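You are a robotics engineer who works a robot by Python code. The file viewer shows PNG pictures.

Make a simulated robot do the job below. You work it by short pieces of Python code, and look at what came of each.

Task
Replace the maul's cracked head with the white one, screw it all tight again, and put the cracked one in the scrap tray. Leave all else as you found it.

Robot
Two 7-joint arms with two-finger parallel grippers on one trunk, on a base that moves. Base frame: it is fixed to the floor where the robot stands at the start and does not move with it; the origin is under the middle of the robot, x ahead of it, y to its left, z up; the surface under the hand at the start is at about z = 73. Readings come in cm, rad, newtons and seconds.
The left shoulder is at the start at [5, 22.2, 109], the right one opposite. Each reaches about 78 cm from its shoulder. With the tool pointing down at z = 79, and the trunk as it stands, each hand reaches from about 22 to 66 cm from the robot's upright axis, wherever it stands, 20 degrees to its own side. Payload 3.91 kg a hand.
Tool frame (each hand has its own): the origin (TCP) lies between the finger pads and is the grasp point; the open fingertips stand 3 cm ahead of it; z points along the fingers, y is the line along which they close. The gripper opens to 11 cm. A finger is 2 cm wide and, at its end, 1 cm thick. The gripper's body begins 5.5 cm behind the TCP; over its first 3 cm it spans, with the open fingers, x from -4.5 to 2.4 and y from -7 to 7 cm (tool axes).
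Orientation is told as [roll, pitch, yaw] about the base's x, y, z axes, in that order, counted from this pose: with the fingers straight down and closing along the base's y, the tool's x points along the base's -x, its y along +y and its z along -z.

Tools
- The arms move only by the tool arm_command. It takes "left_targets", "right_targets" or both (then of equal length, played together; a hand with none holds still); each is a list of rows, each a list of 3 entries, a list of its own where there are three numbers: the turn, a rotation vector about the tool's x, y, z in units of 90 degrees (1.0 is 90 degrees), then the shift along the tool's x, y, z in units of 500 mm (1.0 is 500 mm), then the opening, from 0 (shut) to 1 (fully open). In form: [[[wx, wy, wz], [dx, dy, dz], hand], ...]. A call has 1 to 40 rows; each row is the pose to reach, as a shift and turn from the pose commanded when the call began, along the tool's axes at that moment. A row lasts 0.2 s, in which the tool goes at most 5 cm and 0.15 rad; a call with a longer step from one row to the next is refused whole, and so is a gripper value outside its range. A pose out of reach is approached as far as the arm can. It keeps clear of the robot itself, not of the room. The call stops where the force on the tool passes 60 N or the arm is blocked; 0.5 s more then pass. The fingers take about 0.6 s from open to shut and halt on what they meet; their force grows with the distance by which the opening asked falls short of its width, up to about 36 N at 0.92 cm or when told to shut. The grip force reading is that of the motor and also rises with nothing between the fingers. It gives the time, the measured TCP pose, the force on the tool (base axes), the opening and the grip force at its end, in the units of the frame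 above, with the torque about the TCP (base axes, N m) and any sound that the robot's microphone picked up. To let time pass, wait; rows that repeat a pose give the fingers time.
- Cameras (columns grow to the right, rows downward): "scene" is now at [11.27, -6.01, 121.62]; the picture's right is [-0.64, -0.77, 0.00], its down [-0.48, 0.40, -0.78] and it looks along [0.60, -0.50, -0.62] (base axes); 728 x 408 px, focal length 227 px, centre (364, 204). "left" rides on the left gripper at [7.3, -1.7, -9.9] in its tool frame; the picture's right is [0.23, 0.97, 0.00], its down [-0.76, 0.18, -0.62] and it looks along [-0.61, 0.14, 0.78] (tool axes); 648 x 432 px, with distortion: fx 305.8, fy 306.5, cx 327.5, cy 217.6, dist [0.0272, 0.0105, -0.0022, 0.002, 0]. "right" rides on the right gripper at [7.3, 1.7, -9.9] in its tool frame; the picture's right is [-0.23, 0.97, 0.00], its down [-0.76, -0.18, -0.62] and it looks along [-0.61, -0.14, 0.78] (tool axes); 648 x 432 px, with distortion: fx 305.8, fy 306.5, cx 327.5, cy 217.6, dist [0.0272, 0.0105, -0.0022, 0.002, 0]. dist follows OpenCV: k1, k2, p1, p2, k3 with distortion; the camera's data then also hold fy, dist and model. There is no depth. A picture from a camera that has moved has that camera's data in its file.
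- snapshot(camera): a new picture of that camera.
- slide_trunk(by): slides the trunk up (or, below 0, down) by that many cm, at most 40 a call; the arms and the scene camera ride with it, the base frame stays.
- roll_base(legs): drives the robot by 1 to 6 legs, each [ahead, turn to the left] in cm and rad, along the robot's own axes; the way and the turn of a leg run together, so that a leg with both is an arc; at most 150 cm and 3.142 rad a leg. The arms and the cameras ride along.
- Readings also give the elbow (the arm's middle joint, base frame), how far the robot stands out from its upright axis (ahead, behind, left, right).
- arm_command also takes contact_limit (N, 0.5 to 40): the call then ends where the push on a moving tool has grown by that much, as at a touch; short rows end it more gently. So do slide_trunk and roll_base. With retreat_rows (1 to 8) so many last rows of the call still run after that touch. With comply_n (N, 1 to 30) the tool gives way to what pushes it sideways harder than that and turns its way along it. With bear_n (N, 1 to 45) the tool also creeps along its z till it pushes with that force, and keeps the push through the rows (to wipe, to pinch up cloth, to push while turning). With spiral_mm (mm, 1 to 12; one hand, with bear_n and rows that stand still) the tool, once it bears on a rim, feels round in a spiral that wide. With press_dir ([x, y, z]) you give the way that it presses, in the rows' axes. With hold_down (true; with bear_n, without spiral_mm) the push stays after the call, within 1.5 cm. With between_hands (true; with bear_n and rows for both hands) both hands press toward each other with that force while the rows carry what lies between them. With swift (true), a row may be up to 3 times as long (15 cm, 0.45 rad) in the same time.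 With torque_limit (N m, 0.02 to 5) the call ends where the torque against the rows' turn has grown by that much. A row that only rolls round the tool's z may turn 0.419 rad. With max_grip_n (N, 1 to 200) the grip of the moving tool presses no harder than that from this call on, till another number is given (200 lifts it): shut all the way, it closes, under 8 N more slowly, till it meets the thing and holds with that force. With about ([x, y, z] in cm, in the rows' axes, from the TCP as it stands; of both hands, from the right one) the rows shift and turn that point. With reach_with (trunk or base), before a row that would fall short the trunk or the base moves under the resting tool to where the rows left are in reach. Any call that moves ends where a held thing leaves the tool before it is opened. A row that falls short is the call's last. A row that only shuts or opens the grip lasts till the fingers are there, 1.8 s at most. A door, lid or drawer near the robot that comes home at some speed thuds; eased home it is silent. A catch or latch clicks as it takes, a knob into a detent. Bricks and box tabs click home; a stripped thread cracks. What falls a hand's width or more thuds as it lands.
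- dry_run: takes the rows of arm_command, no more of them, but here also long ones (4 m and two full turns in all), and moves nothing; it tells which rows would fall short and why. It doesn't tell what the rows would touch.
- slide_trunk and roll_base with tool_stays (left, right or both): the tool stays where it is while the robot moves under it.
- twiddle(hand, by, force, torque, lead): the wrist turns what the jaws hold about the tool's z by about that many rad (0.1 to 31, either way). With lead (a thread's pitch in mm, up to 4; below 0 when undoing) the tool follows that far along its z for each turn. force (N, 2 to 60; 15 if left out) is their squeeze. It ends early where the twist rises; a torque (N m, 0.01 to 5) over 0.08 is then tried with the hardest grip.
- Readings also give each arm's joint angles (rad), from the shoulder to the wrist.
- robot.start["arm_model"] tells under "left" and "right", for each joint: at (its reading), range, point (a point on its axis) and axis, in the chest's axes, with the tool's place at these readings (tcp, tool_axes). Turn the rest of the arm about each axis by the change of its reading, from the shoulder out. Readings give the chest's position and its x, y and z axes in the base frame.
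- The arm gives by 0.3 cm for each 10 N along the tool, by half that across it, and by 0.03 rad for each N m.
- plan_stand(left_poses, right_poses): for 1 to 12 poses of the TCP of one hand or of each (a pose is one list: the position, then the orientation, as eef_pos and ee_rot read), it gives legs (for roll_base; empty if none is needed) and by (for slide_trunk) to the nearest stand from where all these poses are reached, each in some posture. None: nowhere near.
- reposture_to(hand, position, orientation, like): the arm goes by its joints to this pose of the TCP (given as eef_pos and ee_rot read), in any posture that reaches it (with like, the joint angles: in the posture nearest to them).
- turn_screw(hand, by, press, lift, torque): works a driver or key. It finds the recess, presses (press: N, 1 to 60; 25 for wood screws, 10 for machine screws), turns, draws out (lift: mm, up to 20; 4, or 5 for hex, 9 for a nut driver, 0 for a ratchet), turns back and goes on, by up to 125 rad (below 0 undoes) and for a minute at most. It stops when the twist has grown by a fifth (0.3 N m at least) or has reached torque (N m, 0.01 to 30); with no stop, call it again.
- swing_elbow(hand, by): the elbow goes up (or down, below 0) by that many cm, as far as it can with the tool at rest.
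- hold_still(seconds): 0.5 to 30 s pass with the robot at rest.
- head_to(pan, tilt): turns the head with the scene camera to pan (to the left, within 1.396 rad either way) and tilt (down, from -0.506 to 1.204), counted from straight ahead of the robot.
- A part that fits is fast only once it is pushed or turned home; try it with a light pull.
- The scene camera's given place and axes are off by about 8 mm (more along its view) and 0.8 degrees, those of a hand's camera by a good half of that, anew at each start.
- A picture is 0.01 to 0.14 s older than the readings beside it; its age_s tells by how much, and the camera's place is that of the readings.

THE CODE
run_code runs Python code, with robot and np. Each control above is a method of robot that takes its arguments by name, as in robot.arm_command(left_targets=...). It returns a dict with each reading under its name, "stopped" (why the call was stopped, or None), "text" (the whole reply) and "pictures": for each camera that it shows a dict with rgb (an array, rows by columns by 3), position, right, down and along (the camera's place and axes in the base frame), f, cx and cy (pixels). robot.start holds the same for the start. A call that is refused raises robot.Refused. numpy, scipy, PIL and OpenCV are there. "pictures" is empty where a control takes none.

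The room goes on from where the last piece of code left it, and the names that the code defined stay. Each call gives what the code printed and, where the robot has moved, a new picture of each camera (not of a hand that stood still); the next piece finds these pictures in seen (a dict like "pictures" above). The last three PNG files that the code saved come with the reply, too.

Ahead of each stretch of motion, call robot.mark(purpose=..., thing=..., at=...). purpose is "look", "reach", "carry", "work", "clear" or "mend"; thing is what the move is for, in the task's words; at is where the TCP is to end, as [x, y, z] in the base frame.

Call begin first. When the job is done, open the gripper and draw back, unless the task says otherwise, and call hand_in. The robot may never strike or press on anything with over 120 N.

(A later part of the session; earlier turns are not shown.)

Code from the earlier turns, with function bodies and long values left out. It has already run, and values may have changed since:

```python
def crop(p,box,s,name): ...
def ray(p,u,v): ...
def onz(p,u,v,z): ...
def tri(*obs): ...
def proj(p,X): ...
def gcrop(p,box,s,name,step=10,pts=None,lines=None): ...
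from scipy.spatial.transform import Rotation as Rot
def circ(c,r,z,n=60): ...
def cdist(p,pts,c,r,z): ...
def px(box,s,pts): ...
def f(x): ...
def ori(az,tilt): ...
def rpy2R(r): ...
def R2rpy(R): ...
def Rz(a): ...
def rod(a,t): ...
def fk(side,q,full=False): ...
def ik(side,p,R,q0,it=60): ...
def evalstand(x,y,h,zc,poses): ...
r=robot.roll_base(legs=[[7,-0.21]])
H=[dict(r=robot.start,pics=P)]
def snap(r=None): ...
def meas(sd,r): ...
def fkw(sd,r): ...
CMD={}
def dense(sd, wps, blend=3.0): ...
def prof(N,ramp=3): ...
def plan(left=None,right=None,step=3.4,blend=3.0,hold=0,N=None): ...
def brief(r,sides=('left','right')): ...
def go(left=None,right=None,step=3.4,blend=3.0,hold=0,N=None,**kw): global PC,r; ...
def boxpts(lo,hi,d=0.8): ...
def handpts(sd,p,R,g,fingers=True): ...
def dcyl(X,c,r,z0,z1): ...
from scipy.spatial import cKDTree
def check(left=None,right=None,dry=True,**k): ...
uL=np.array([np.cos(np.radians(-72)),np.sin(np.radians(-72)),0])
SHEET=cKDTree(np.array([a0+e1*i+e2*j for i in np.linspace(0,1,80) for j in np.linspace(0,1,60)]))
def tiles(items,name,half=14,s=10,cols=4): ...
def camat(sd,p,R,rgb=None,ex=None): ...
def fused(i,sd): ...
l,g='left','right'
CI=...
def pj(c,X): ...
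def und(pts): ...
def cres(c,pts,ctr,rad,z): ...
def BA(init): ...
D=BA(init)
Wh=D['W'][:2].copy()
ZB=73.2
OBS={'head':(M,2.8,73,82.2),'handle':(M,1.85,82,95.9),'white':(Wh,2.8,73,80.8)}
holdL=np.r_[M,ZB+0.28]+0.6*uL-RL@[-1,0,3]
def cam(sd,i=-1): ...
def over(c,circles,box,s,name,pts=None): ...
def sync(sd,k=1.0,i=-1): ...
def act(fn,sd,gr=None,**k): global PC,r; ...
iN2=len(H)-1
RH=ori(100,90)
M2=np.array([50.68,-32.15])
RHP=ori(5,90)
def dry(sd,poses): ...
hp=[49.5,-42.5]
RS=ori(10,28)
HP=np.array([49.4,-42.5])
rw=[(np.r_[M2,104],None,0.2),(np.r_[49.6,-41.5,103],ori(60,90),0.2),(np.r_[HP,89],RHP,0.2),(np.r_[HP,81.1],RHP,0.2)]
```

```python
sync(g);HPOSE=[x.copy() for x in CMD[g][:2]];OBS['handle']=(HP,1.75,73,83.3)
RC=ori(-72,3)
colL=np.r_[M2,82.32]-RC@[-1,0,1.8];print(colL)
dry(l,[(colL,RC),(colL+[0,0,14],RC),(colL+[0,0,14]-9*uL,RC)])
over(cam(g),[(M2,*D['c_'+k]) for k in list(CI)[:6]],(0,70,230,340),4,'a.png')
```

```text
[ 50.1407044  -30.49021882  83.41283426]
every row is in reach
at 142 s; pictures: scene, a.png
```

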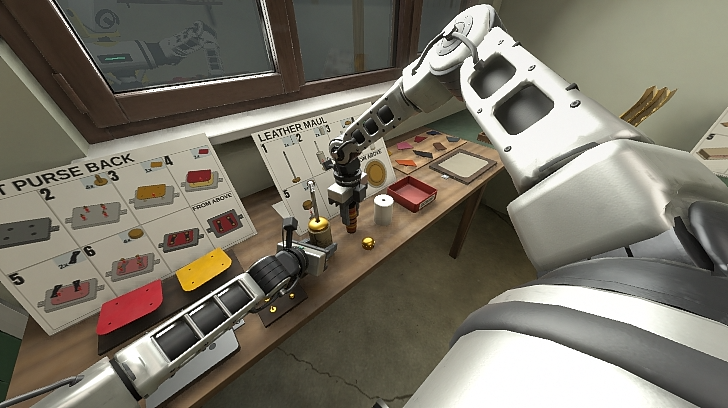

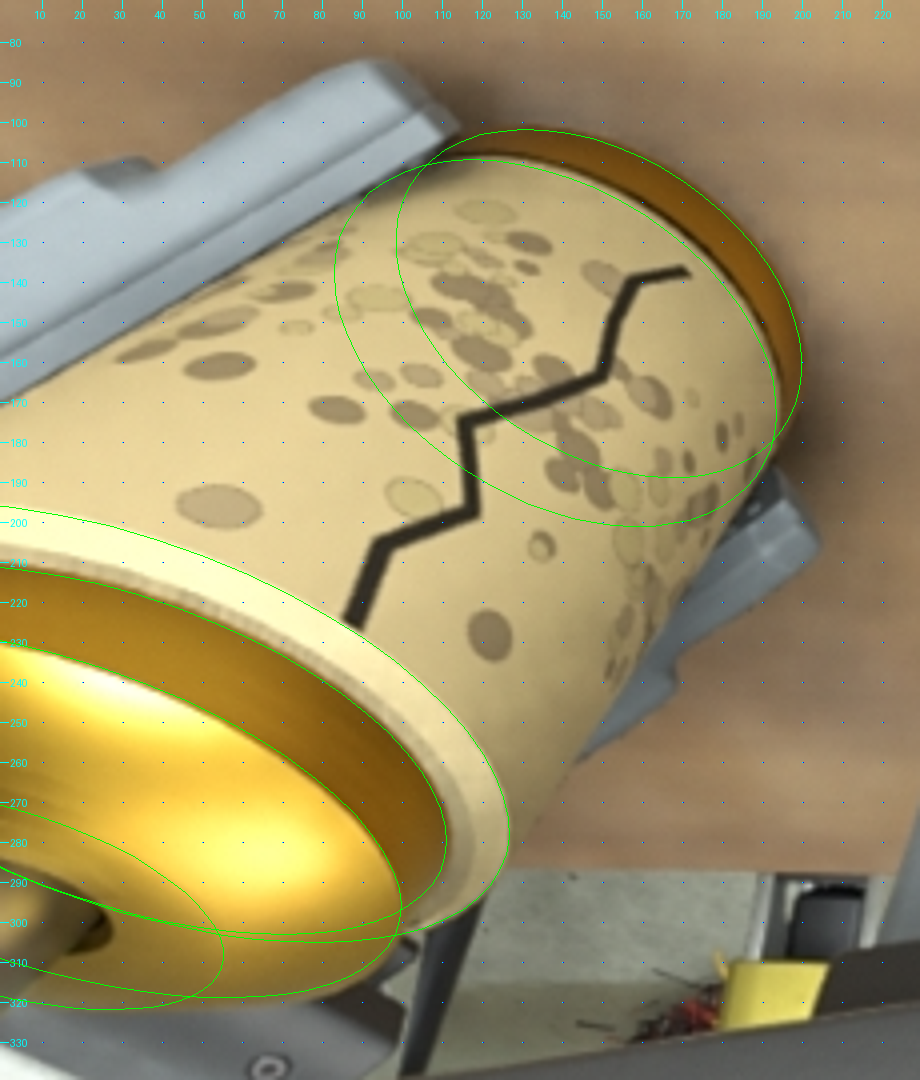

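```python
robot.mark(purpose='clear',thing="maul's handle",at=[*HP,89])
CMD[l][2]=0.42;CMD[g][2]=0.22
go([(None,None,0.66)],[(None,None,0.47)],N=3);iHrel=len(H)-1
lw=[(holdL+[0,0,2.0],ori(-72,27),0.66),(colL,RC,0.6)];rw=[(np.r_[HP,87.5],RHP,0.5),(np.r_[HP-[1.5,0],91],RHP,0.6)]
check(lw,rw,step=2.2,blend=1,dry=False)
```

```text
t 143.6 stopped: None trunk [-33.3, 14.9]
left pos [ 50.28 -30.9   75.81] cmd [ 50.22 -30.8   75.85] fk [ 50.3  -30.8   75.82] dR [ 0.007 -0.001  0.003] 
   F [0.1, 0.4, -1.0] T [0.0, 0.02, 0.01] w 7.23 grip 0.1 q [0.986, -0.017, -1.578, 1.161, -2.632, 0.365, 0.586] elbow [40.06, 12.47, 92.76]
right pos [ 49.41 -42.39  80.37] cmd [ 49.41 -42.47  80.32] fk [ 49.41 -42.48  80.26] dR [ 0.001 -0.    -0.001] 
   F [-0.3, 0.5, -0.3] T [0.0, -0.01, -0.02] w 5.17 grip 0.0 q [-1.157, 2.557, 0.436, 1.401, -0.913, 0.836, 0.049] elbow [27.07, -44.1, 117.46]
  >> left joints allow a turn about the tool's z of: [4.014, -2.094]
  >> right joints allow a turn about the tool's z of: [2.967, -2.967]
8 rows {'hands': (4.37, 1), 'left-bench': (1.01, 0), 'left-head': (0.51, 7), 'left-white': (13.99, 1), 'left-nut': (5.81, 0), 'left-rod': (2.81, 7), 'left-handle': (6.01, 1), 'left-sheet': (5.02, 0), 'right-bench': (4.72, 0), 'right-head': (3.23, 2), 'right-white': (3.79, 0), 'right-nut': (5.41, 0), 'right-rod': (3.67, 5), 'right-handle': (0.82, 0), 'right-sheet': (5.97, 0)}
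at 144 s; pictures: scene, right, left
```

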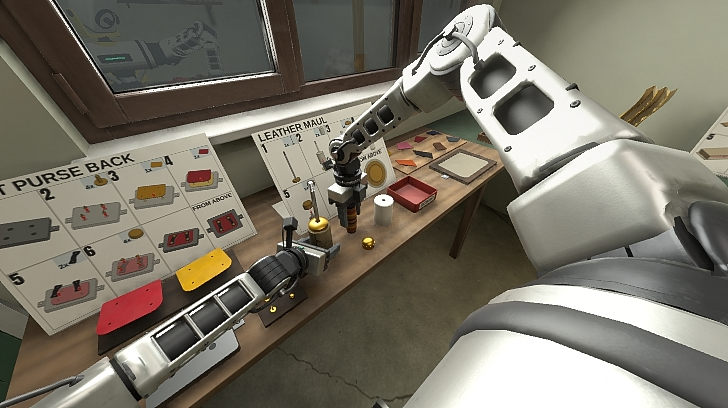

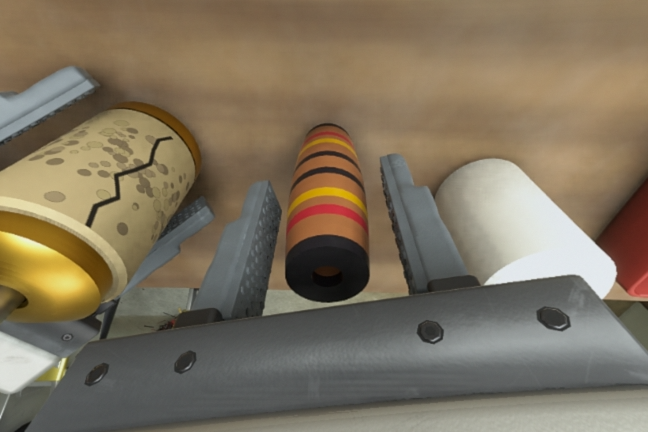

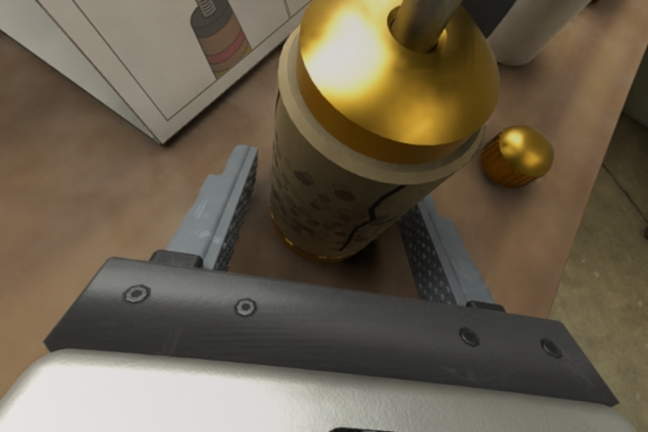

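```python
CH=np.mean([h['r']['chest position'] for h in H[1:]],0);HD=np.mean([h['r']['robot x, y, heading'][2] for h in H[1:]]);print(CH,HD)
def ikw(sd,p,R,q0): 
    q,e,m,el=ik(sd,Rz(HD).T@(np.array(p)-CH),Rz(HD).T@R,q0);return q,e,m,Rz(HD)@el+CH
def iknear(sd,p,R,q0):
    q=np.array(q0,float)
    for i in range(4): q,e,m,el=ik(sd,Rz(HD).T@(np.array(p)-CH),Rz(HD).T@R,q,8)
    return q,e,m,Rz(HD)@el+CH
def jsim(sd,qa,qb,gr,other=None):
    res={}
    for i,t in enumerate(np.linspace(0,1,21)):
        p,R,pts,_=fk(sd,qa+(qb-qa)*t,True);p=Rz(HD)@p+CH;R=Rz(HD)@R;X=handpts(sd,p,R,gr)
        d={nm:dcyl(X,*o) for nm,o in OBS.items()};d['bench']=X[:,2].min()-ZB;d['sheet']=SHEET.query(X)[0].min()
        o='left' if sd=='right' else 'right';d['other']=cKDTree(handpts(o,*(other or CMD[o]))).query(X)[0].min()
        if i%4==0:print(p.round(1),R[:,2].round(2),'elbow',(Rz(HD)@pts[3]+CH).round(0))
        for a,b in d.items():
            if a not in res or b<res[a][0]:res[a]=(round(float(b),1),i)
    print(res)
RS=ori(10,28);uR=np.array([np.cos(np.radians(10)),np.sin(np.radians(10)),0])
headR=np.r_[M2,79.8]-RS@[0,0,1.2];preR=headR-7*uR+[0,0,3];print(headR,preR)
qb,e,m,el=ikw(g,preR,RS,[0.63,1.19,-1.24,2.01,-0.29,-0.49,-1.63]);print(qb.round(2),e,m,el)
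qa,e,m,el=iknear(g,np.r_[HP-[1.5,0],91],RHP,r['right_joint angles']);print(qa.round(2),e)
jsim(g,qa,qb,0.7,(colL+[0,0,14]-9*uL,RC,0.43))
q=qb
for p,R in [(headR,RS),(headR+[0,0,11],RS),(headR+[0,0,22],RS),([44,-55,100],ori(-15,28)),([43,-67,79],ori(-25,28)),([36,-60,88],ori(-20,28)),([43.3,-51.6,78.7],ori(-10,28)),([43.3,-51.6,102],ori(-10,28))]:
    q,e,m,el=iknear(g,p,R,q);print(q.round(2),round(e,3),round(m,2),el.round(0))
```

```text
[  6.89052632  -0.64684211 109.07421053] -0.213
[ 49.63655964 -32.33398669  80.36336588] [ 42.74290537 -33.54952393  83.36336588]
[ 0.57  1.4  -1.21  2.26 -0.2  -0.51 -1.69] 1.3749225418933226e-15 0.2522711450485349 [  5.21485765 -52.68590508 103.609375  ]
[-0.86  2.49  0.42  1.53 -0.89  1.04  0.05] 9.060007681634287e-16
[ 47.9 -42.5  91. ] [ 0. -0. -1.] elbow [ 22. -44. 124.]
[ 44.6 -48.7  91.9] [ 0.29  0.12 -0.95] elbow [ 14. -48. 124.]
[ 41.8 -50.9  90.5] [ 0.57  0.18 -0.8 ] elbow [  7. -51. 121.]
[ 41.  -48.9  87.7] [ 0.77  0.16 -0.62] elbow [  3. -52. 116.]
[ 41.9 -42.9  84.9] [ 0.86  0.13 -0.49] elbow [  2. -53. 109.]
[ 42.7 -33.5  83.4] [ 0.87  0.15 -0.47] elbow [  5. -53. 104.]
{'head': (2.7, 19), 'white': (2.0, 15), 'nut': (6.1, 19), 'rod': (4.1, 0), 'handle': (1.5, 18), 'bench': (7.9, 20), 'sheet': (11.8, 0), 'other': (9.5, 20)}
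[ 0.66  1.14 -1.22  2.01 -0.03 -0.51 -1.89] 0.0 0.5 [ 11. -51.  98.]
[ 1.    1.27 -1.28  2.21  0.42 -0.64 -2.11] 0.0 0.3 [ 10. -53. 104.]
[ 1.32  1.29 -1.2   2.26  0.9  -0.83 -2.34] 0.0 0.26 [ 11. -53. 107.]
[ 1.2   1.71 -1.24  2.03  0.94 -0.57 -2.37] 0.0 0.48 [ -1. -52. 110.]
[ 1.1   1.42 -1.77  1.42 -0.7  -0.26 -0.72] 0.0 0.79 [  6. -53. 106.]
[ 1.18  1.84 -1.7   1.97 -0.12 -0.26 -1.42] 0.0 0.54 [ -5. -51. 111.]
[ 1.43  1.44 -2.2   1.85 -0.67 -0.46 -0.9 ] 0.0 0.37 [  6. -53. 107.]
[ 1.54  1.73 -1.47  2.12  1.07 -0.64 -2.52] 0.0 0.39 [ -2. -52. 109.]
at 144 s; pictures: none, as the robot has not moved
```

```python
robot.mark(purpose='reach',thing="maul's brass collar",at=colL.round(1).tolist())
rw=[(np.r_[HP,87.5],RHP,0.5),(np.r_[HP-[2,0],94],RHP,0.72)]
go(lw,rw,step=2.2,blend=1);iC0=len(H)-1
c=cam(l);over(c,[(M2,*D['c_'+k]) for k in list(CI)[:3]],(230,70,450,300),5,'a.png')
gcrop(PC[g],(60,40,300,220),5,'b.png')
```

```text
t 145.8 stopped: None trunk [-33.3, 14.9]
left pos [ 50.2  -30.49  83.37] cmd [ 50.14 -30.49  83.41] fk [ 50.26 -30.51  83.45] dR [ 0.004 -0.002 -0.   ] 
   F [0.6, -0.6, 0.0] T [0.03, -0.02, 0.01] w 6.66 grip 0.1 q [0.654, 0.016, -1.143, 1.285, -2.735, 0.065, 0.183] elbow [34.42, 14.84, 86.04]
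right pos [ 47.37 -42.66  93.92] cmd [ 47.4 -42.5  94. ] fk [ 47.45 -42.62  93.97] dR [ 0.001 -0.002 -0.002] 
   F [1.0, -0.5, 0.6] T [-0.01, -0.04, 0.03] w 7.91 grip 0.0 q [-0.817, 2.426, 0.504, 1.543, -0.955, 1.15, 0.089] elbow [20.63, -45.8, 123.69]
  >> left joints allow a turn about the tool's z of: [3.316, -2.094]
  >> right joints allow a turn about the tool's z of: [2.967, -3.142]
at 146 s; pictures: scene, right, left, a.png, b.png
```

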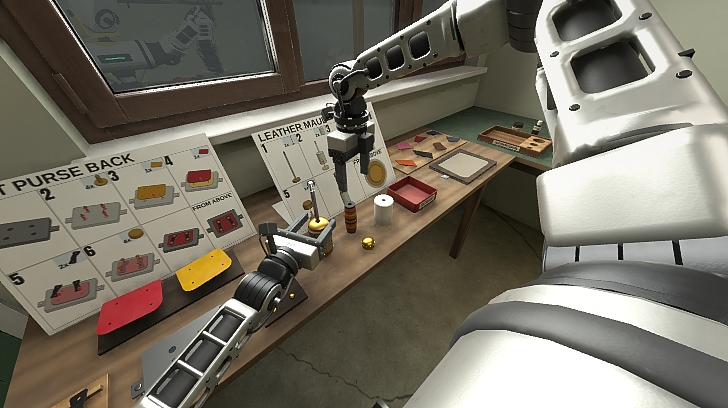

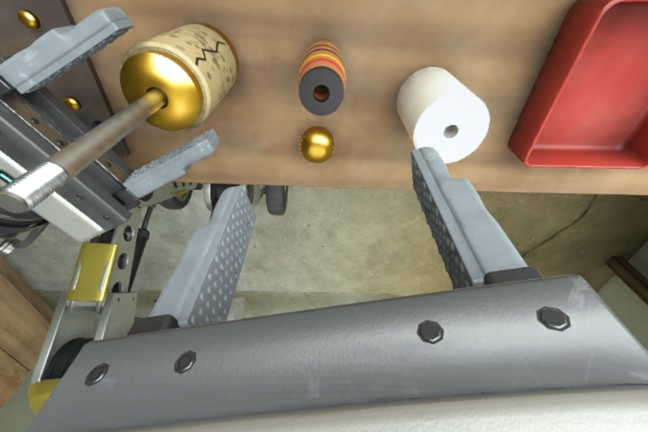

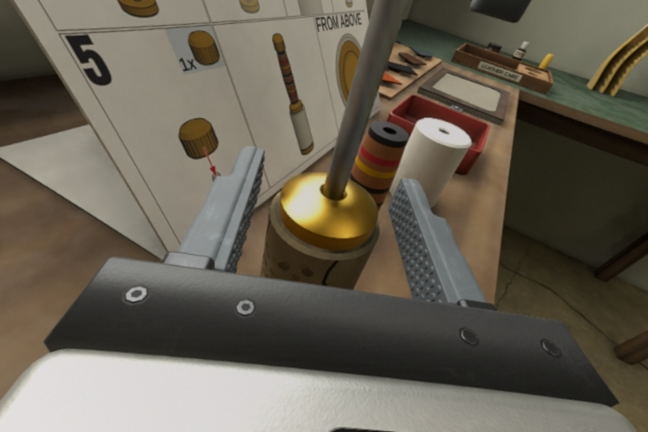

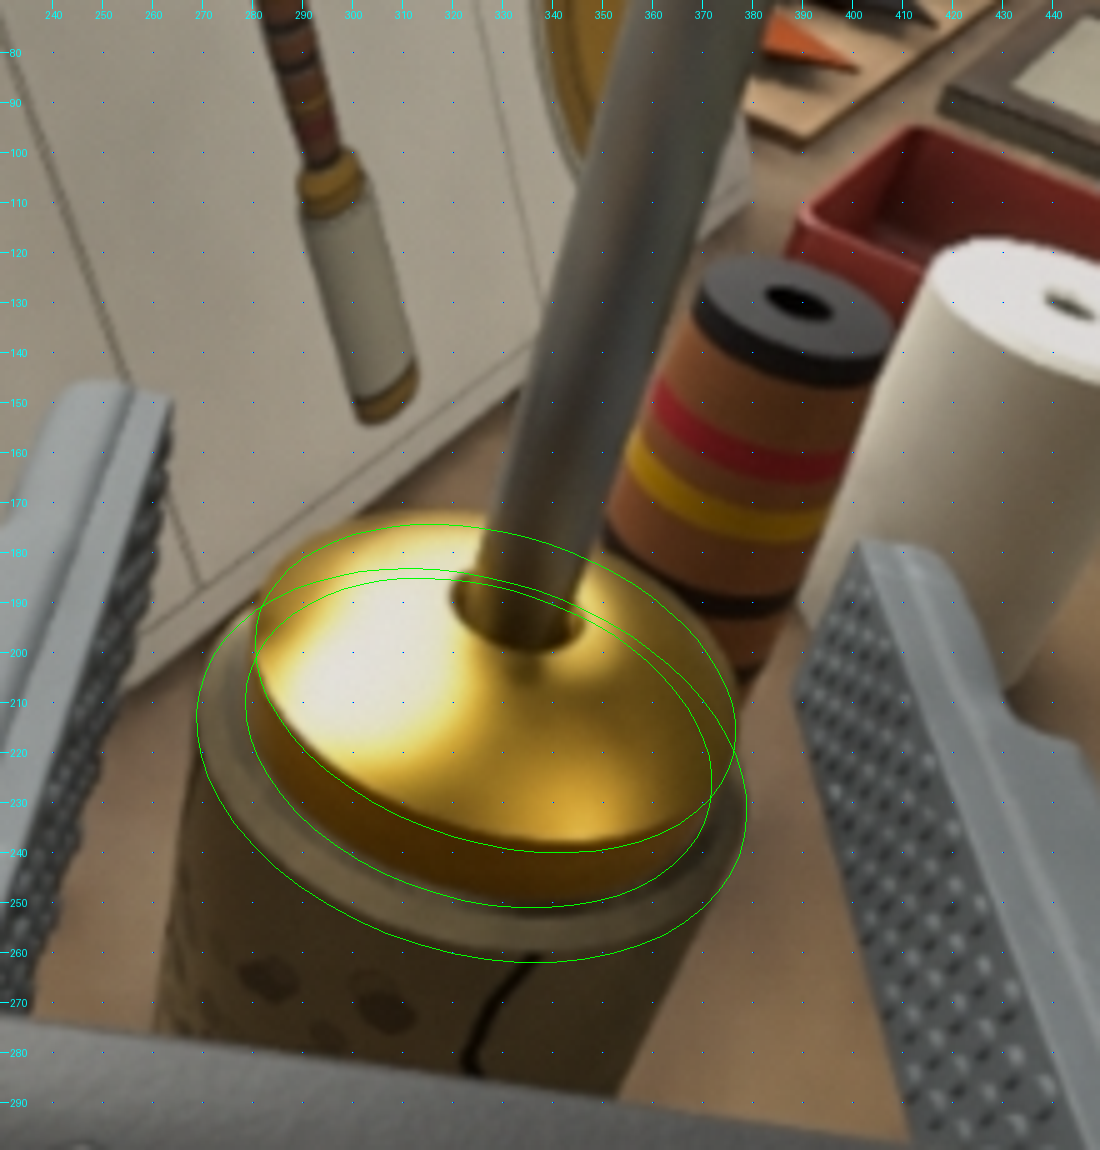

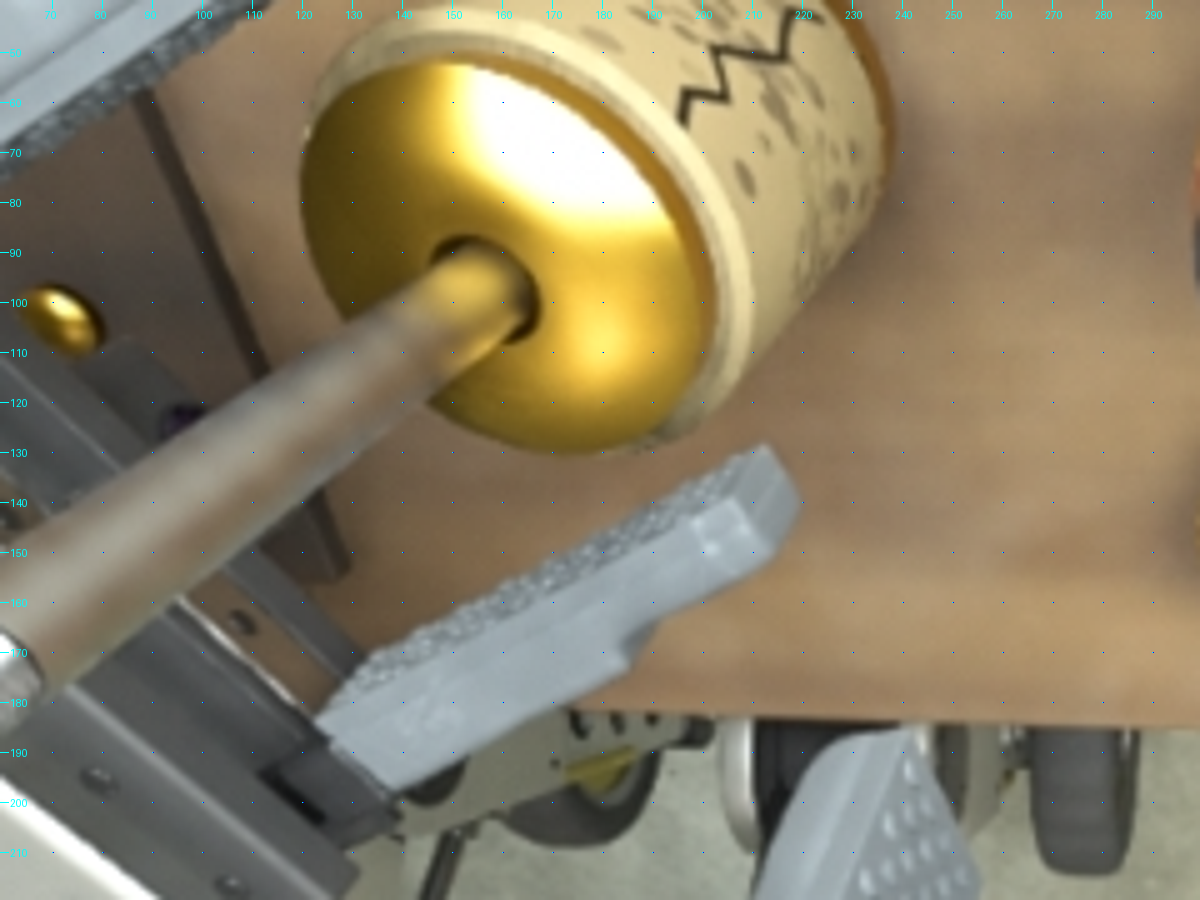

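```python
sync(l,0.8);print(CMD[l][0])
colL=colL+[0,0,0.08]
go([(colL,RC,0.5),(None,None,0.3)],N=4,blend=0);iC1=len(H)-1
c=cam(l);over(c,[(M2,*D['c_'+k]) for k in list(CI)[:3]],(230,120,430,290),5,'a.png')
```

```text
[ 50.21516929 -30.55594748  83.43358517]
t 147.4 stopped: None trunk [-33.3, 14.9]
left pos [ 50.04 -30.44  83.43] cmd [ 50.14 -30.49  83.49] fk [ 50.16 -30.49  83.37] dR [ 0.006 -0.002  0.002] 
   F [0.6, -0.5, 0.7] T [0.01, 0.04, 0.03] w 4.65 grip 36.0 q [0.649, 0.016, -1.141, 1.288, -2.737, 0.066, 0.18] elbow [34.66, 14.5, 85.72]
right pos [ 47.38 -42.66  93.9 ] cmd [ 47.4 -42.5  94. ] fk [ 47.47 -42.63  93.95] dR [ 0.001  0.    -0.002] 
   F [-0.3, -0.4, 0.2] T [-0.01, 0.0, 0.03] w 7.91 grip 0.0 q [-0.817, 2.426, 0.504, 1.543, -0.955, 1.15, 0.089] elbow [20.63, -45.8, 123.69]
  >> left joints allow a turn about the tool's z of: [3.316, -1.745]
at 147 s; pictures: scene, left, a.png
```

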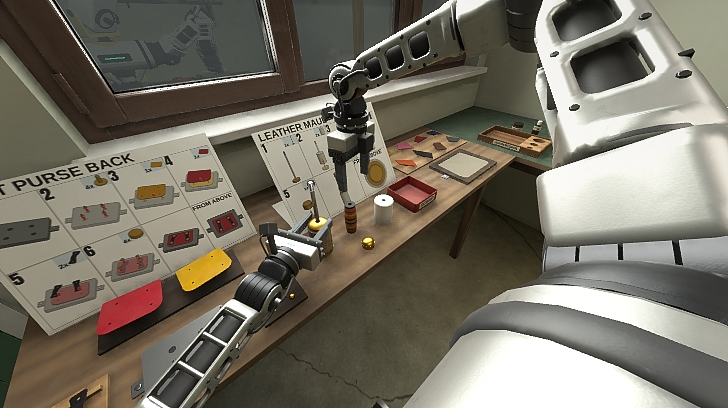

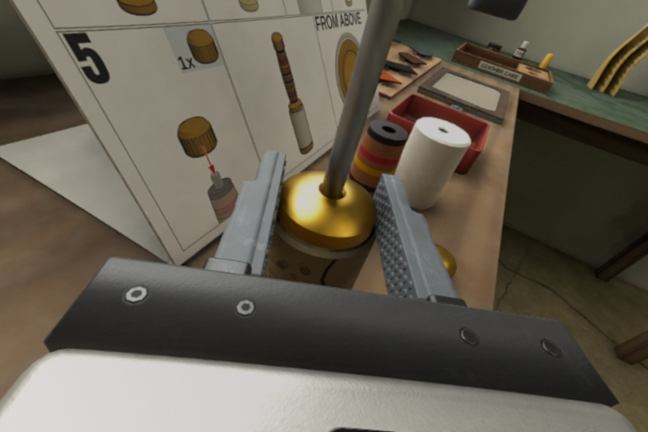

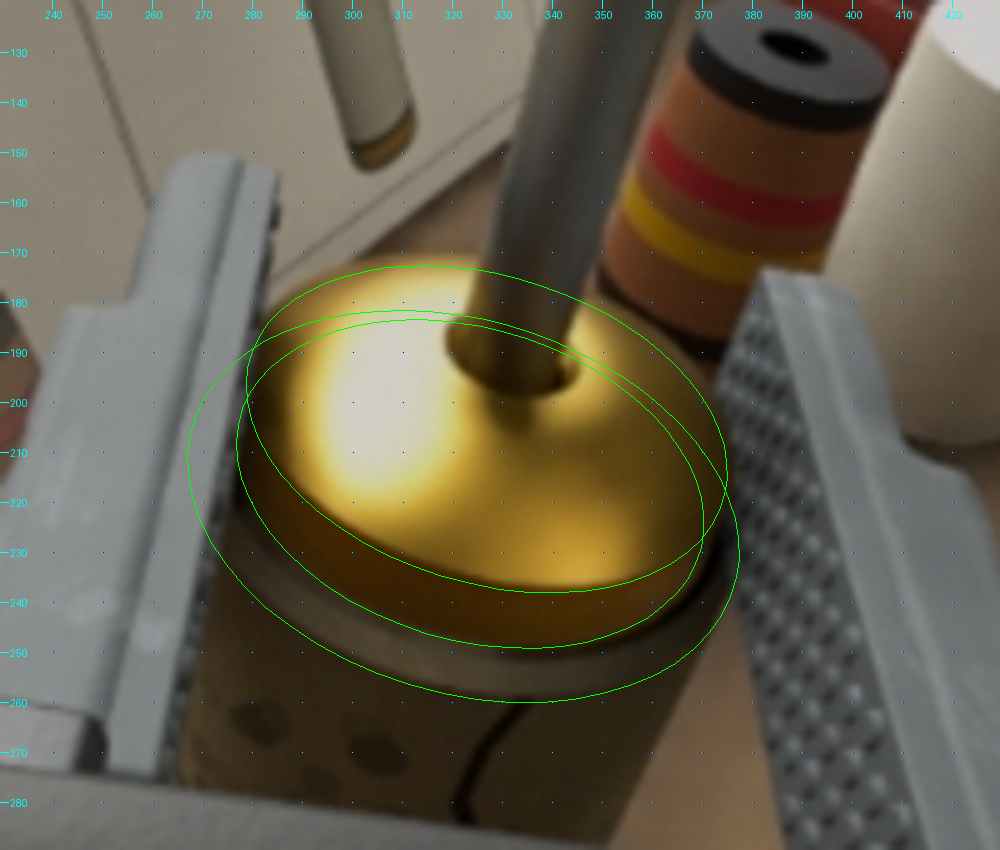

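```python
colUp=colL+[0,0,13.3];colWait=colUp+[0,0,1.5]-12*uL
check([(colUp,RC,0.3)],dry=False)
robot.mark(purpose='carry',thing="maul's brass collar",at=colWait.round(1).tolist())
go([(colUp,RC,0.3)],N=16,contact_limit=6);iC2=len(H)-1
gcrop(PC[l],(230,120,430,300),5,'a.png');gcrop(PC['scene'],(270,130,360,260),8,'b.png')
```

```text
6 rows {'hands': (2.71, 3), 'left-bench': (7.2, 0), 'left-head': (0.25, 0), 'left-white': (15.6, 0), 'left-nut': (11.13, 0), 'left-rod': (1.16, 0), 'left-handle': (6.69, 0), 'left-sheet': (10.36, 0)}
t 153.7 stopped: None trunk [-33.3, 14.9]
left pos [ 50.2  -30.59  96.8 ] cmd [ 50.14 -30.49  96.79] fk [ 50.15 -30.57  96.89] dR [ 0.004 -0.002  0.003] 
   F [-0.2, 0.2, -1.2] T [0.06, 0.0, -0.01] w 4.65 grip 35.6 q [0.684, -0.059, -0.897, 1.576, -2.611, 0.504, 0.007] elbow [35.08, 12.4, 87.13]
right pos [ 47.37 -42.66  93.91] cmd [ 47.4 -42.5  94. ] fk [ 47.43 -42.62  93.91] dR [ 0.001 -0.002 -0.002] 
   F [0.0, 0.1, -0.4] T [0.01, -0.03, 0.02] w 7.91 grip 0.0 q [-0.819, 2.426, 0.504, 1.543, -0.955, 1.15, 0.089] elbow [20.58, -45.58, 123.67]
  >> left joints allow a turn about the tool's z of: [3.491, -0.873]
at 154 s; pictures: scene, left, a.png, b.png
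```

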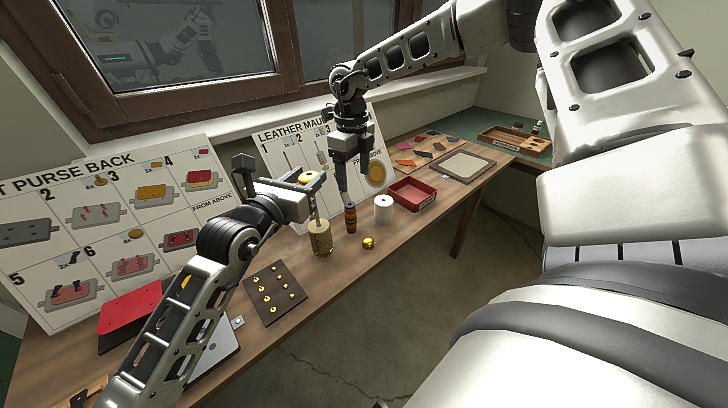

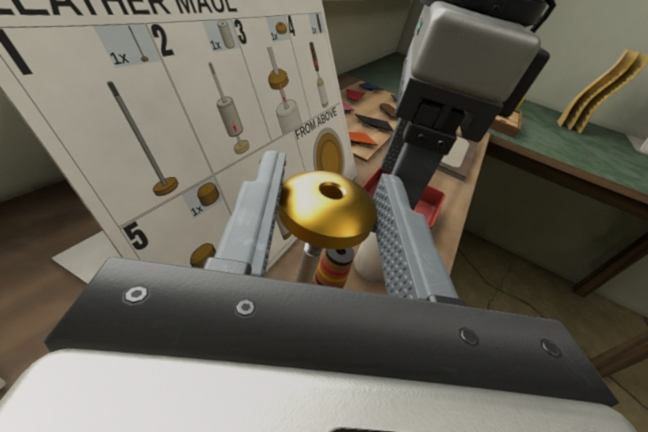

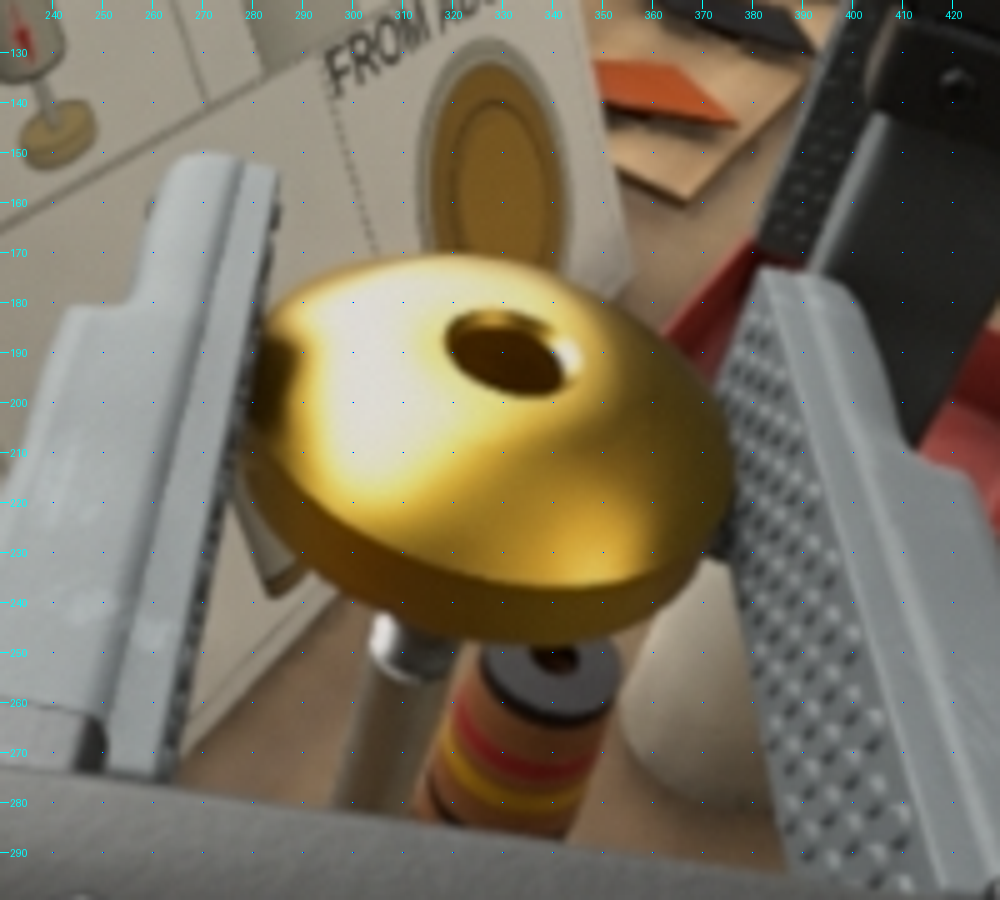

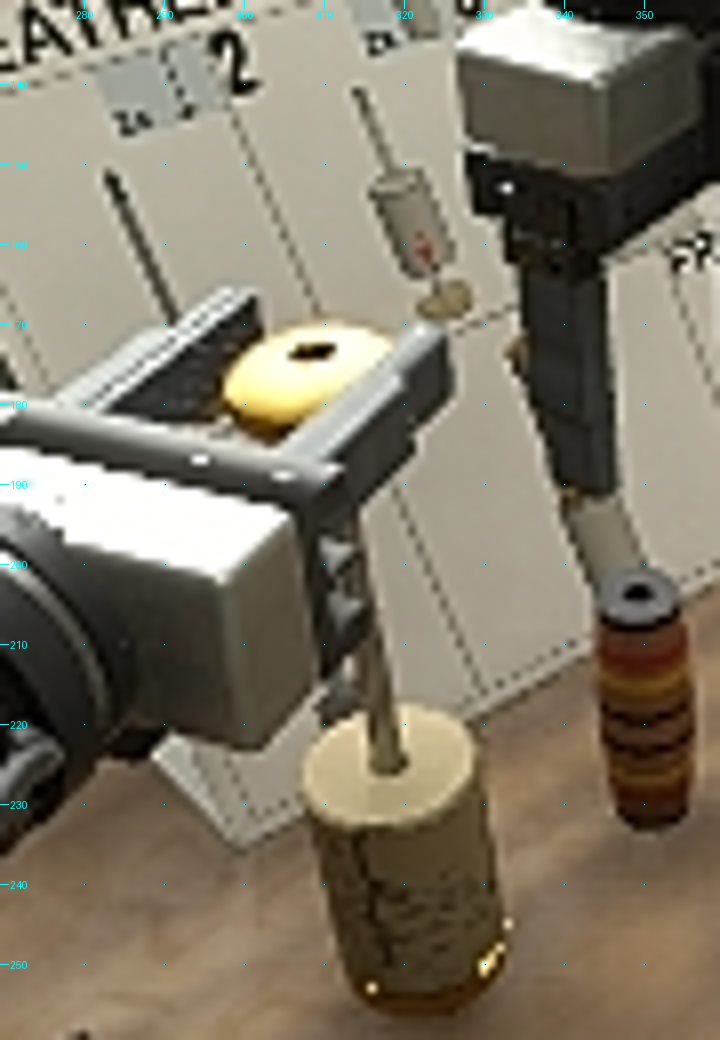

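```python
OBS['head']=(M2,2.8,73,82.2)
colWait=colUp-12*uL+[1.5,0,-3.5]
lw=[(colUp+[0,0,0.6],RC,0.3),(colUp+[0,0,0.6]-5.5*uL,RC,0.3),(colWait,RC,0.3)]
check(lw,blend=0.6,step=2.5)
robot.mark(purpose='carry',thing="maul's brass collar",at=colWait.round(1).tolist())
go(lw,blend=0.6,step=2.5);iWait=len(H)-1
preR=headR-7.5*uR+[0,0,9]
qb,e,m,el=ikw(g,preR,RS,[0.63,1.19,-1.24,2.01,-0.29,-0.49,-1.63]);print(preR,qb.round(2),e,m,el)
jsim(g,np.array(r['right_joint angles']),qb,0.72)
```

```text
8 rows {'hands': (2.76, 0), 'left-bench': (15.89, 7), 'left-head': (11.96, 0), 'left-white': (21.87, 0), 'left-nut': (21.51, 0), 'left-rod': (1.74, 0), 'left-handle': (14.6, 0), 'left-sheet': (16.22, 0)}
every row is in reach
t 155.8 stopped: None trunk [-33.3, 14.9]
left pos [ 47.74 -19.13  93.27] cmd [ 47.93 -19.08  93.29] fk [ 47.87 -19.12  93.26] dR [ 0.003 -0.002 -0.001] 
   F [0.9, 0.5, -1.5] T [0.01, 0.0, -0.05] w 4.65 grip 36.0 q [0.489, 0.309, -0.874, 1.951, -2.525, 0.468, 0.0] elbow [32.6, 24.29, 84.29]
right pos [ 47.37 -42.66  93.9 ] cmd [ 47.4 -42.5  94. ] fk [ 47.46 -42.63  93.96] dR [ 0.001 -0.002 -0.003] 
   F [-0.1, 0.1, -0.8] T [0.04, -0.02, 0.02] w 7.91 grip 0.1 q [-0.817, 2.426, 0.504, 1.543, -0.955, 1.15, 0.089] elbow [20.71, -45.72, 123.52]
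  >> left joints allow a turn about the tool's z of: [3.491, -1.396]
[ 42.25050149 -33.63634802  89.36336588] [ 0.72  1.52 -1.19  2.39  0.12 -0.53 -1.86] 5.967115857847204e-16 0.12260850667829137 [  3.63164003 -52.97234926 106.92865   ]
[ 47.4 -42.5  93.9] [ 0. -0. -1.] elbow [ 21. -46. 124.]
[ 44.9 -45.6  95.1] [ 0.3   0.19 -0.93] elbow [ 13. -48. 125.]
[ 43.5 -46.5  95.2] [ 0.61  0.28 -0.74] elbow [  6. -50. 122.]
[ 43.1 -45.2  94.3] [ 0.82  0.25 -0.51] elbow [  2. -52. 117.]
[ 43.1 -41.1  92.1] [ 0.9   0.16 -0.41] elbow [  1. -53. 112.]
[ 42.3 -33.6  89.4] [ 0.87  0.15 -0.47] elbow [  4. -53. 107.]
{'head': (6.8, 20), 'white': (9.5, 16), 'nut': (11.9, 20), 'rod': (4.8, 18), 'handle': (5.1, 19), 'bench': (13.9, 20), 'sheet': (13.6, 0), 'other': (6.7, 20)}
at 156 s; pictures: scene, left
```

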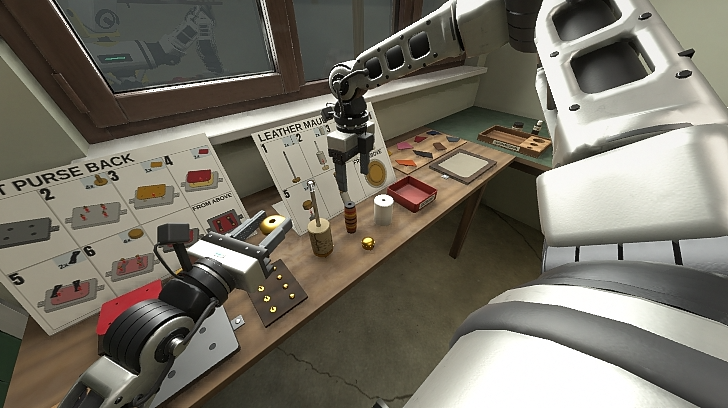

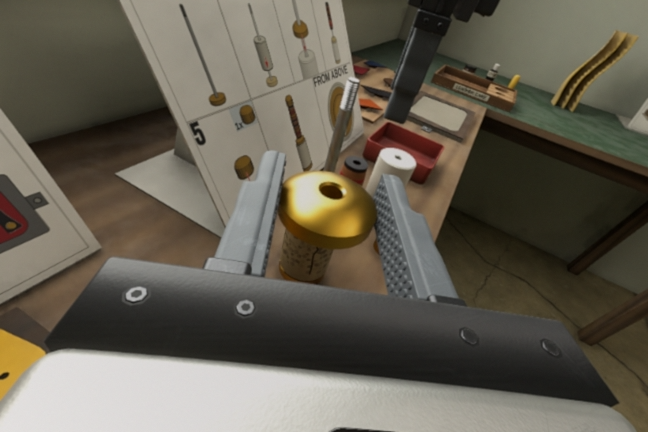

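```python
import io,contextlib
preR=np.array([42.0,-36.0,89.5]);RP=ori(4,30)
for q0 in ([0,1.5,-0.5,2.3,0.1,-0.5,-1.8],[0.72,1.52,-1.19,2.39,0.12,-0.53,-1.86],[0.7,1.0,-1.2,2.3,-0.5,-0.5,-1.8],[1.4,1.3,-1.8,2.3,0,-0.5,-1.8],[0.2,0.8,-0.7,2.3,-1,-0.5,-1.3]):
    qb,e,m,el=iknear(g,preR,RP,q0);f=io.StringIO()
    with contextlib.redirect_stdout(f): jsim(g,np.array(r['right_joint angles']),qb,0.72)
    print(qb.round(2),round(m,2),el.round(0),f.getvalue().split('\n')[-2])
print(R2rpy(RP), rpy2R(r['left_ee_rot']).round(2), RC.round(2))
```

```text
[ 0.06  1.52 -0.49  2.39  0.21 -0.61 -1.9 ] 0.12 [  3. -53. 107.] {'head': (6.4, 20), 'white': (9.5, 3), 'nut': (11.7, 20), 'rod': (3.8, 16), 'handle': (5.2, 20), 'bench': (13.9, 20), 'sheet': (13.6, 0), 'other': (8.8, 20)}
[ 0.73  1.55 -1.18  2.39  0.17 -0.61 -1.84] 0.12 [  3. -53. 108.] {'head': (6.4, 20), 'white': (9.1, 18), 'nut': (11.7, 20), 'rod': (4.8, 19), 'handle': (5.2, 20), 'bench': (13.9, 20), 'sheet': (13.6, 0), 'other': (8.8, 20)}
[ 0.75  1.55 -1.19  2.39  0.17 -0.61 -1.84] 0.12 [  3. -53. 108.] {'head': (6.4, 20), 'white': (9.1, 18), 'nut': (11.7, 20), 'rod': (4.9, 19), 'handle': (5.2, 20), 'bench': (13.9, 20), 'sheet': (13.6, 0), 'other': (8.8, 20)}
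[ 1.4   1.55 -1.85  2.39  0.15 -0.61 -1.81] 0.12 [  3. -53. 108.] {'head': (6.4, 20), 'white': (8.4, 17), 'nut': (11.7, 20), 'rod': (4.9, 0), 'handle': (5.2, 20), 'bench': (13.9, 20), 'sheet': (13.6, 0), 'other': (8.8, 20)}
[ 0.34  1.54 -0.77  2.39  0.19 -0.61 -1.86] 0.12 [  3. -53. 107.] {'head': (6.4, 20), 'white': (9.7, 18), 'nut': (11.7, 20), 'rod': (4.5, 18), 'handle': (5.2, 20), 'bench': (13.9, 20), 'sheet': (13.6, 0), 'other': (8.8, 20)}
[ 0.          1.04719755 -3.07177948] [[ 0.01 -0.95  0.31]
 [-0.05 -0.31 -0.95]
 [ 1.   -0.   -0.05]] [[ 0.02 -0.95  0.31]
 [-0.05 -0.31 -0.95]
 [ 1.   -0.   -0.05]]
at 156 s; pictures: none, as the robot has not moved
```

```python
robot.mark(purpose='reach',thing="cracked head",at=headR.round(1).tolist())
act('reposture_to',g,gr=0.72,hand='right',position=preR.tolist(),orientation=R2rpy(RP).tolist(),like=[0.9,1.45,-1.35,2.39,0.05,-0.61,-1.8])
iP=len(H)-1
over(cam(g),[(M2,*D['c_'+k]) for k in ('headch','headbot','foot')],(180,0,400,200),5,'a.png')
```

```text
t 159.5 stopped: None trunk [-33.3, 14.9]
left pos [ 47.75 -19.15  93.28] cmd [ 47.93 -19.08  93.29] fk [ 47.87 -19.12  93.22] dR [ 0.002 -0.003  0.004] 
   F [0.5, -0.8, -2.3] T [0.02, 0.0, 0.02] w 4.65 grip 35.5 q [0.489, 0.309, -0.874, 1.951, -2.525, 0.469, 0.002] elbow [32.11, 24.3, 84.05]
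right pos [ 42.   -36.08  89.41] cmd [ 41.99 -36.08  89.46] fk [ 42.04 -36.08  89.45] dR [-0.    -0.001 -0.001] 
   F [0.8, -0.3, -0.3] T [0.01, 0.02, 0.02] w 7.91 grip 0.1 q [0.642, 1.545, -1.087, 2.393, 0.166, -0.607, -1.836] elbow [2.82, -52.83, 107.78]
at 160 s; pictures: scene, right, a.png
```

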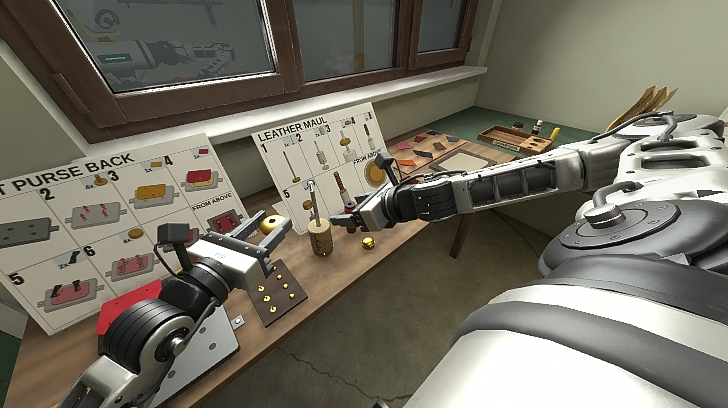

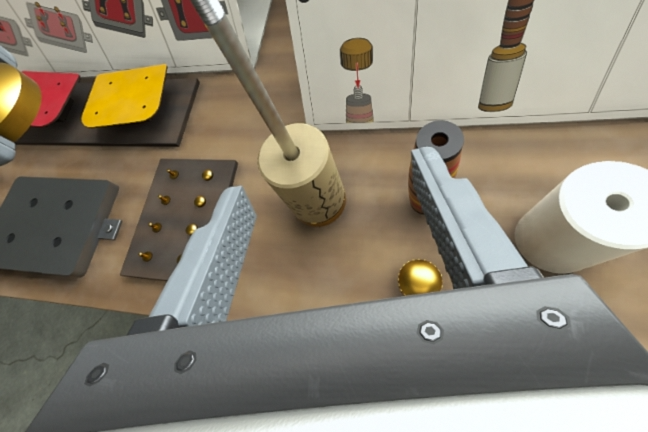

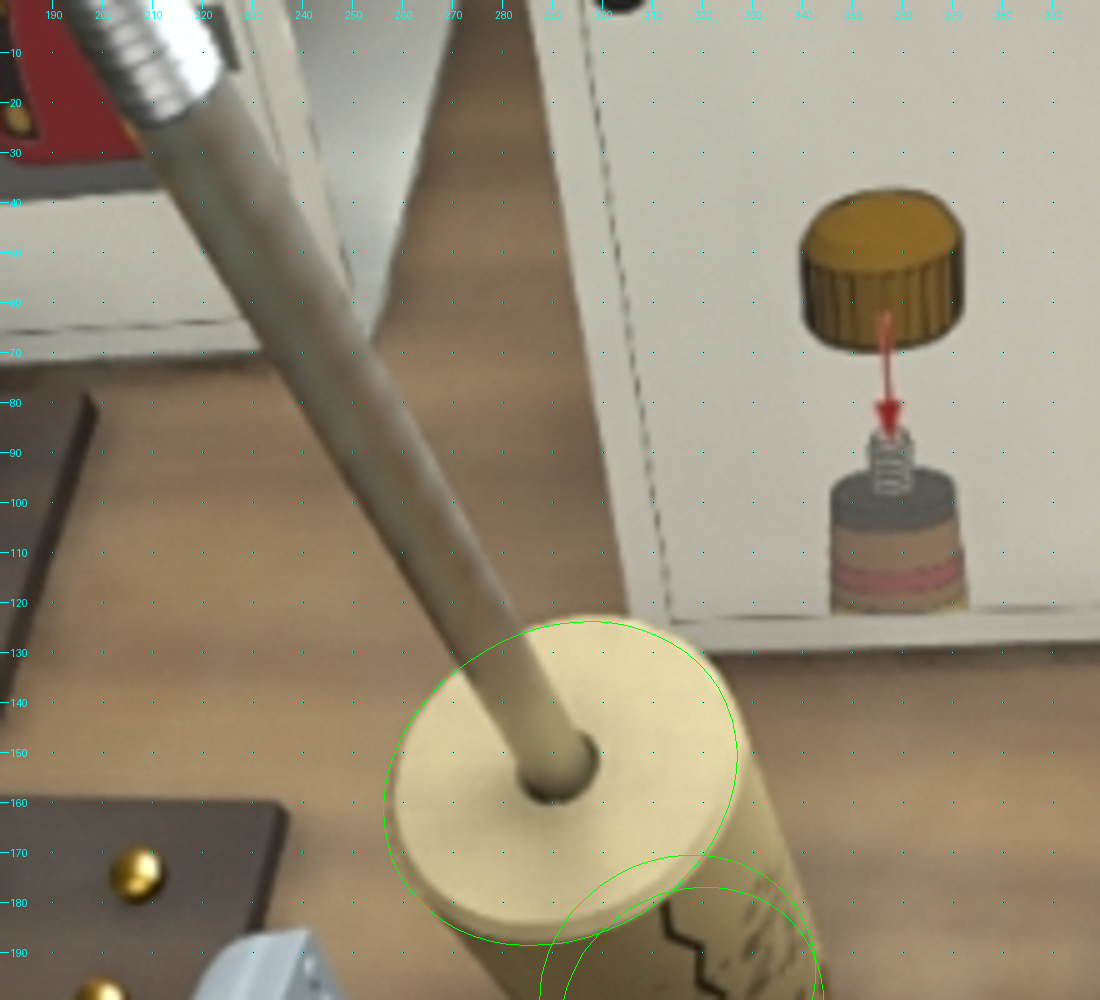

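```python
c0,c2=cam(g,0),cam(g,iN2);TR=[]
for a,b in [((123,121),(15,214)),((204,117.5),(70,171)),((226,192.5),(166,238)),((158,195.5),(113,271))]:
    t=tri((c0,*a),(c2,*b));print(t);TR.append(t[0])
TR=np.array(TR);TC=TR.mean(0);print(TC)
rw=[(headR-4*uR+[0,-0.3,3.5],RS,0.72),(headR,RS,0.62)]
check(right=rw,step=2.2,blend=2)
RT=ori(-15,28);trayR=np.r_[TC[:2],73.5+5.3]-RT@[0,0,1.2]
RW=ori(-8,28);whiteR=np.r_[Wh,ZB+5.3]-RW@[0,0,1.2]
dry(g,[(headR,RS),(headR+[0,0,22],RS),(trayR+[0,6,16],RT),(trayR,RT),(trayR+[-4,1,9],RT),(whiteR+[-4,0,8],RW),(whiteR,RW),(whiteR+[0,0,23],RW),(headR+[0,0,22],RS),(headR,RS)])
```

```text
(array([ 35.93, -71.71,  76.72]), [0.12, 0.12])
(array([ 38.04, -60.4 ,  76.55]), [0.04, 0.04])
(array([ 50.68, -62.97,  76.2 ]), [0.23, 0.23])
(array([ 48.55, -74.33,  76.6 ]), [0.14, 0.14])
[ 43.3    -67.3525  76.5175]
8 rows {'hands': (7.99, 5), 'right-bench': (4.87, 7), 'right-head': (0.61, 7), 'right-white': (9.39, 5), 'right-nut': (3.55, 7), 'right-rod': (3.03, 6), 'right-handle': (2.52, 2), 'right-sheet': (8.26, 7)}
every row is in reach
right hand would fall short: row 4, 10 (row 4: the arm can't take that pose from this posture; short by 6.1 cm and 0.0 rad; another posture of the arm reaches the last pose; with reach_with the robot looks for a place from which the rows are in reach)
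at 160 s; pictures: scene
```

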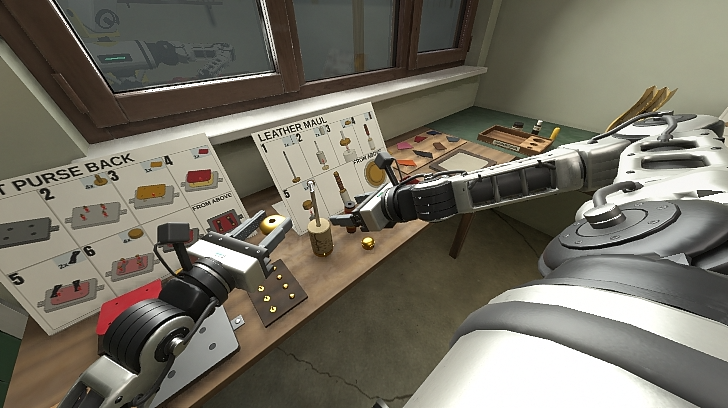

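```python
def seq(azh,azt,azw,tl=28):
    RS=ori(azh,tl);RT=ori(azt,tl);RW=ori(azw,tl)
    headR=np.r_[M2,79.8]-RS@[0,0,1.2];trayR=np.r_[TC[:2],73.5+5.3]-RT@[0,0,1.2];whiteR=np.r_[Wh,ZB+5.3]-RW@[0,0,1.2]
    return [(headR,RS),(headR+[0,0,22],RS),(trayR+[0,6,16],RT),(trayR,RT),(trayR+[-3,1,7],RT),(whiteR+[-3,0,7],RW),(whiteR,RW),(whiteR+[0,0,23],RW),(headR+[0,0,22],RS),(headR,RS)]
for a in [(10,-25,-10),(10,-35,-20),(0,-25,-10),(0,-35,-20),(-10,-25,-15),(-10,-40,-25),(20,0,10),(20,-10,10),(-10,-10,-10)]:
    print(a,end=' ');dry(g,seq(*a))
```

```text
(10, -25, -10) every row is in reach
(10, -35, -20) every row is in reach
(0, -25, -10) every row is in reach
(0, -35, -20) every row is in reach
(-10, -25, -15) every row is in reach
(-10, -40, -25) every row is in reach
(20, 0, 10) right hand would fall short: row 3, 4, 10 (row 3: joint 7 at its end (1 is at the shoulder); short by 18.7 cm and 0.192 rad; another posture of the arm reaches the last pose; with reach_with the robot looks for a place from which the rows are in reach)
(20, -10, 10) right hand would fall short: row 10 (row 10: joint 1, 2 at its end (1 is at the shoulder); short by 0.4 cm and 0.0 rad; another posture of the arm reaches the last pose; with reach_with the robot looks for a place from which the rows are in reach)
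(-10, -10, -10) right hand would fall short: row 10 (row 10: joint 1, 5 at its end (1 is at the shoulder); short by 13.3 cm and 0.017 rad; another posture of the arm reaches the last pose; with reach_with the robot looks for a place from which the rows are in reach)
at 160 s; pictures: scene
```

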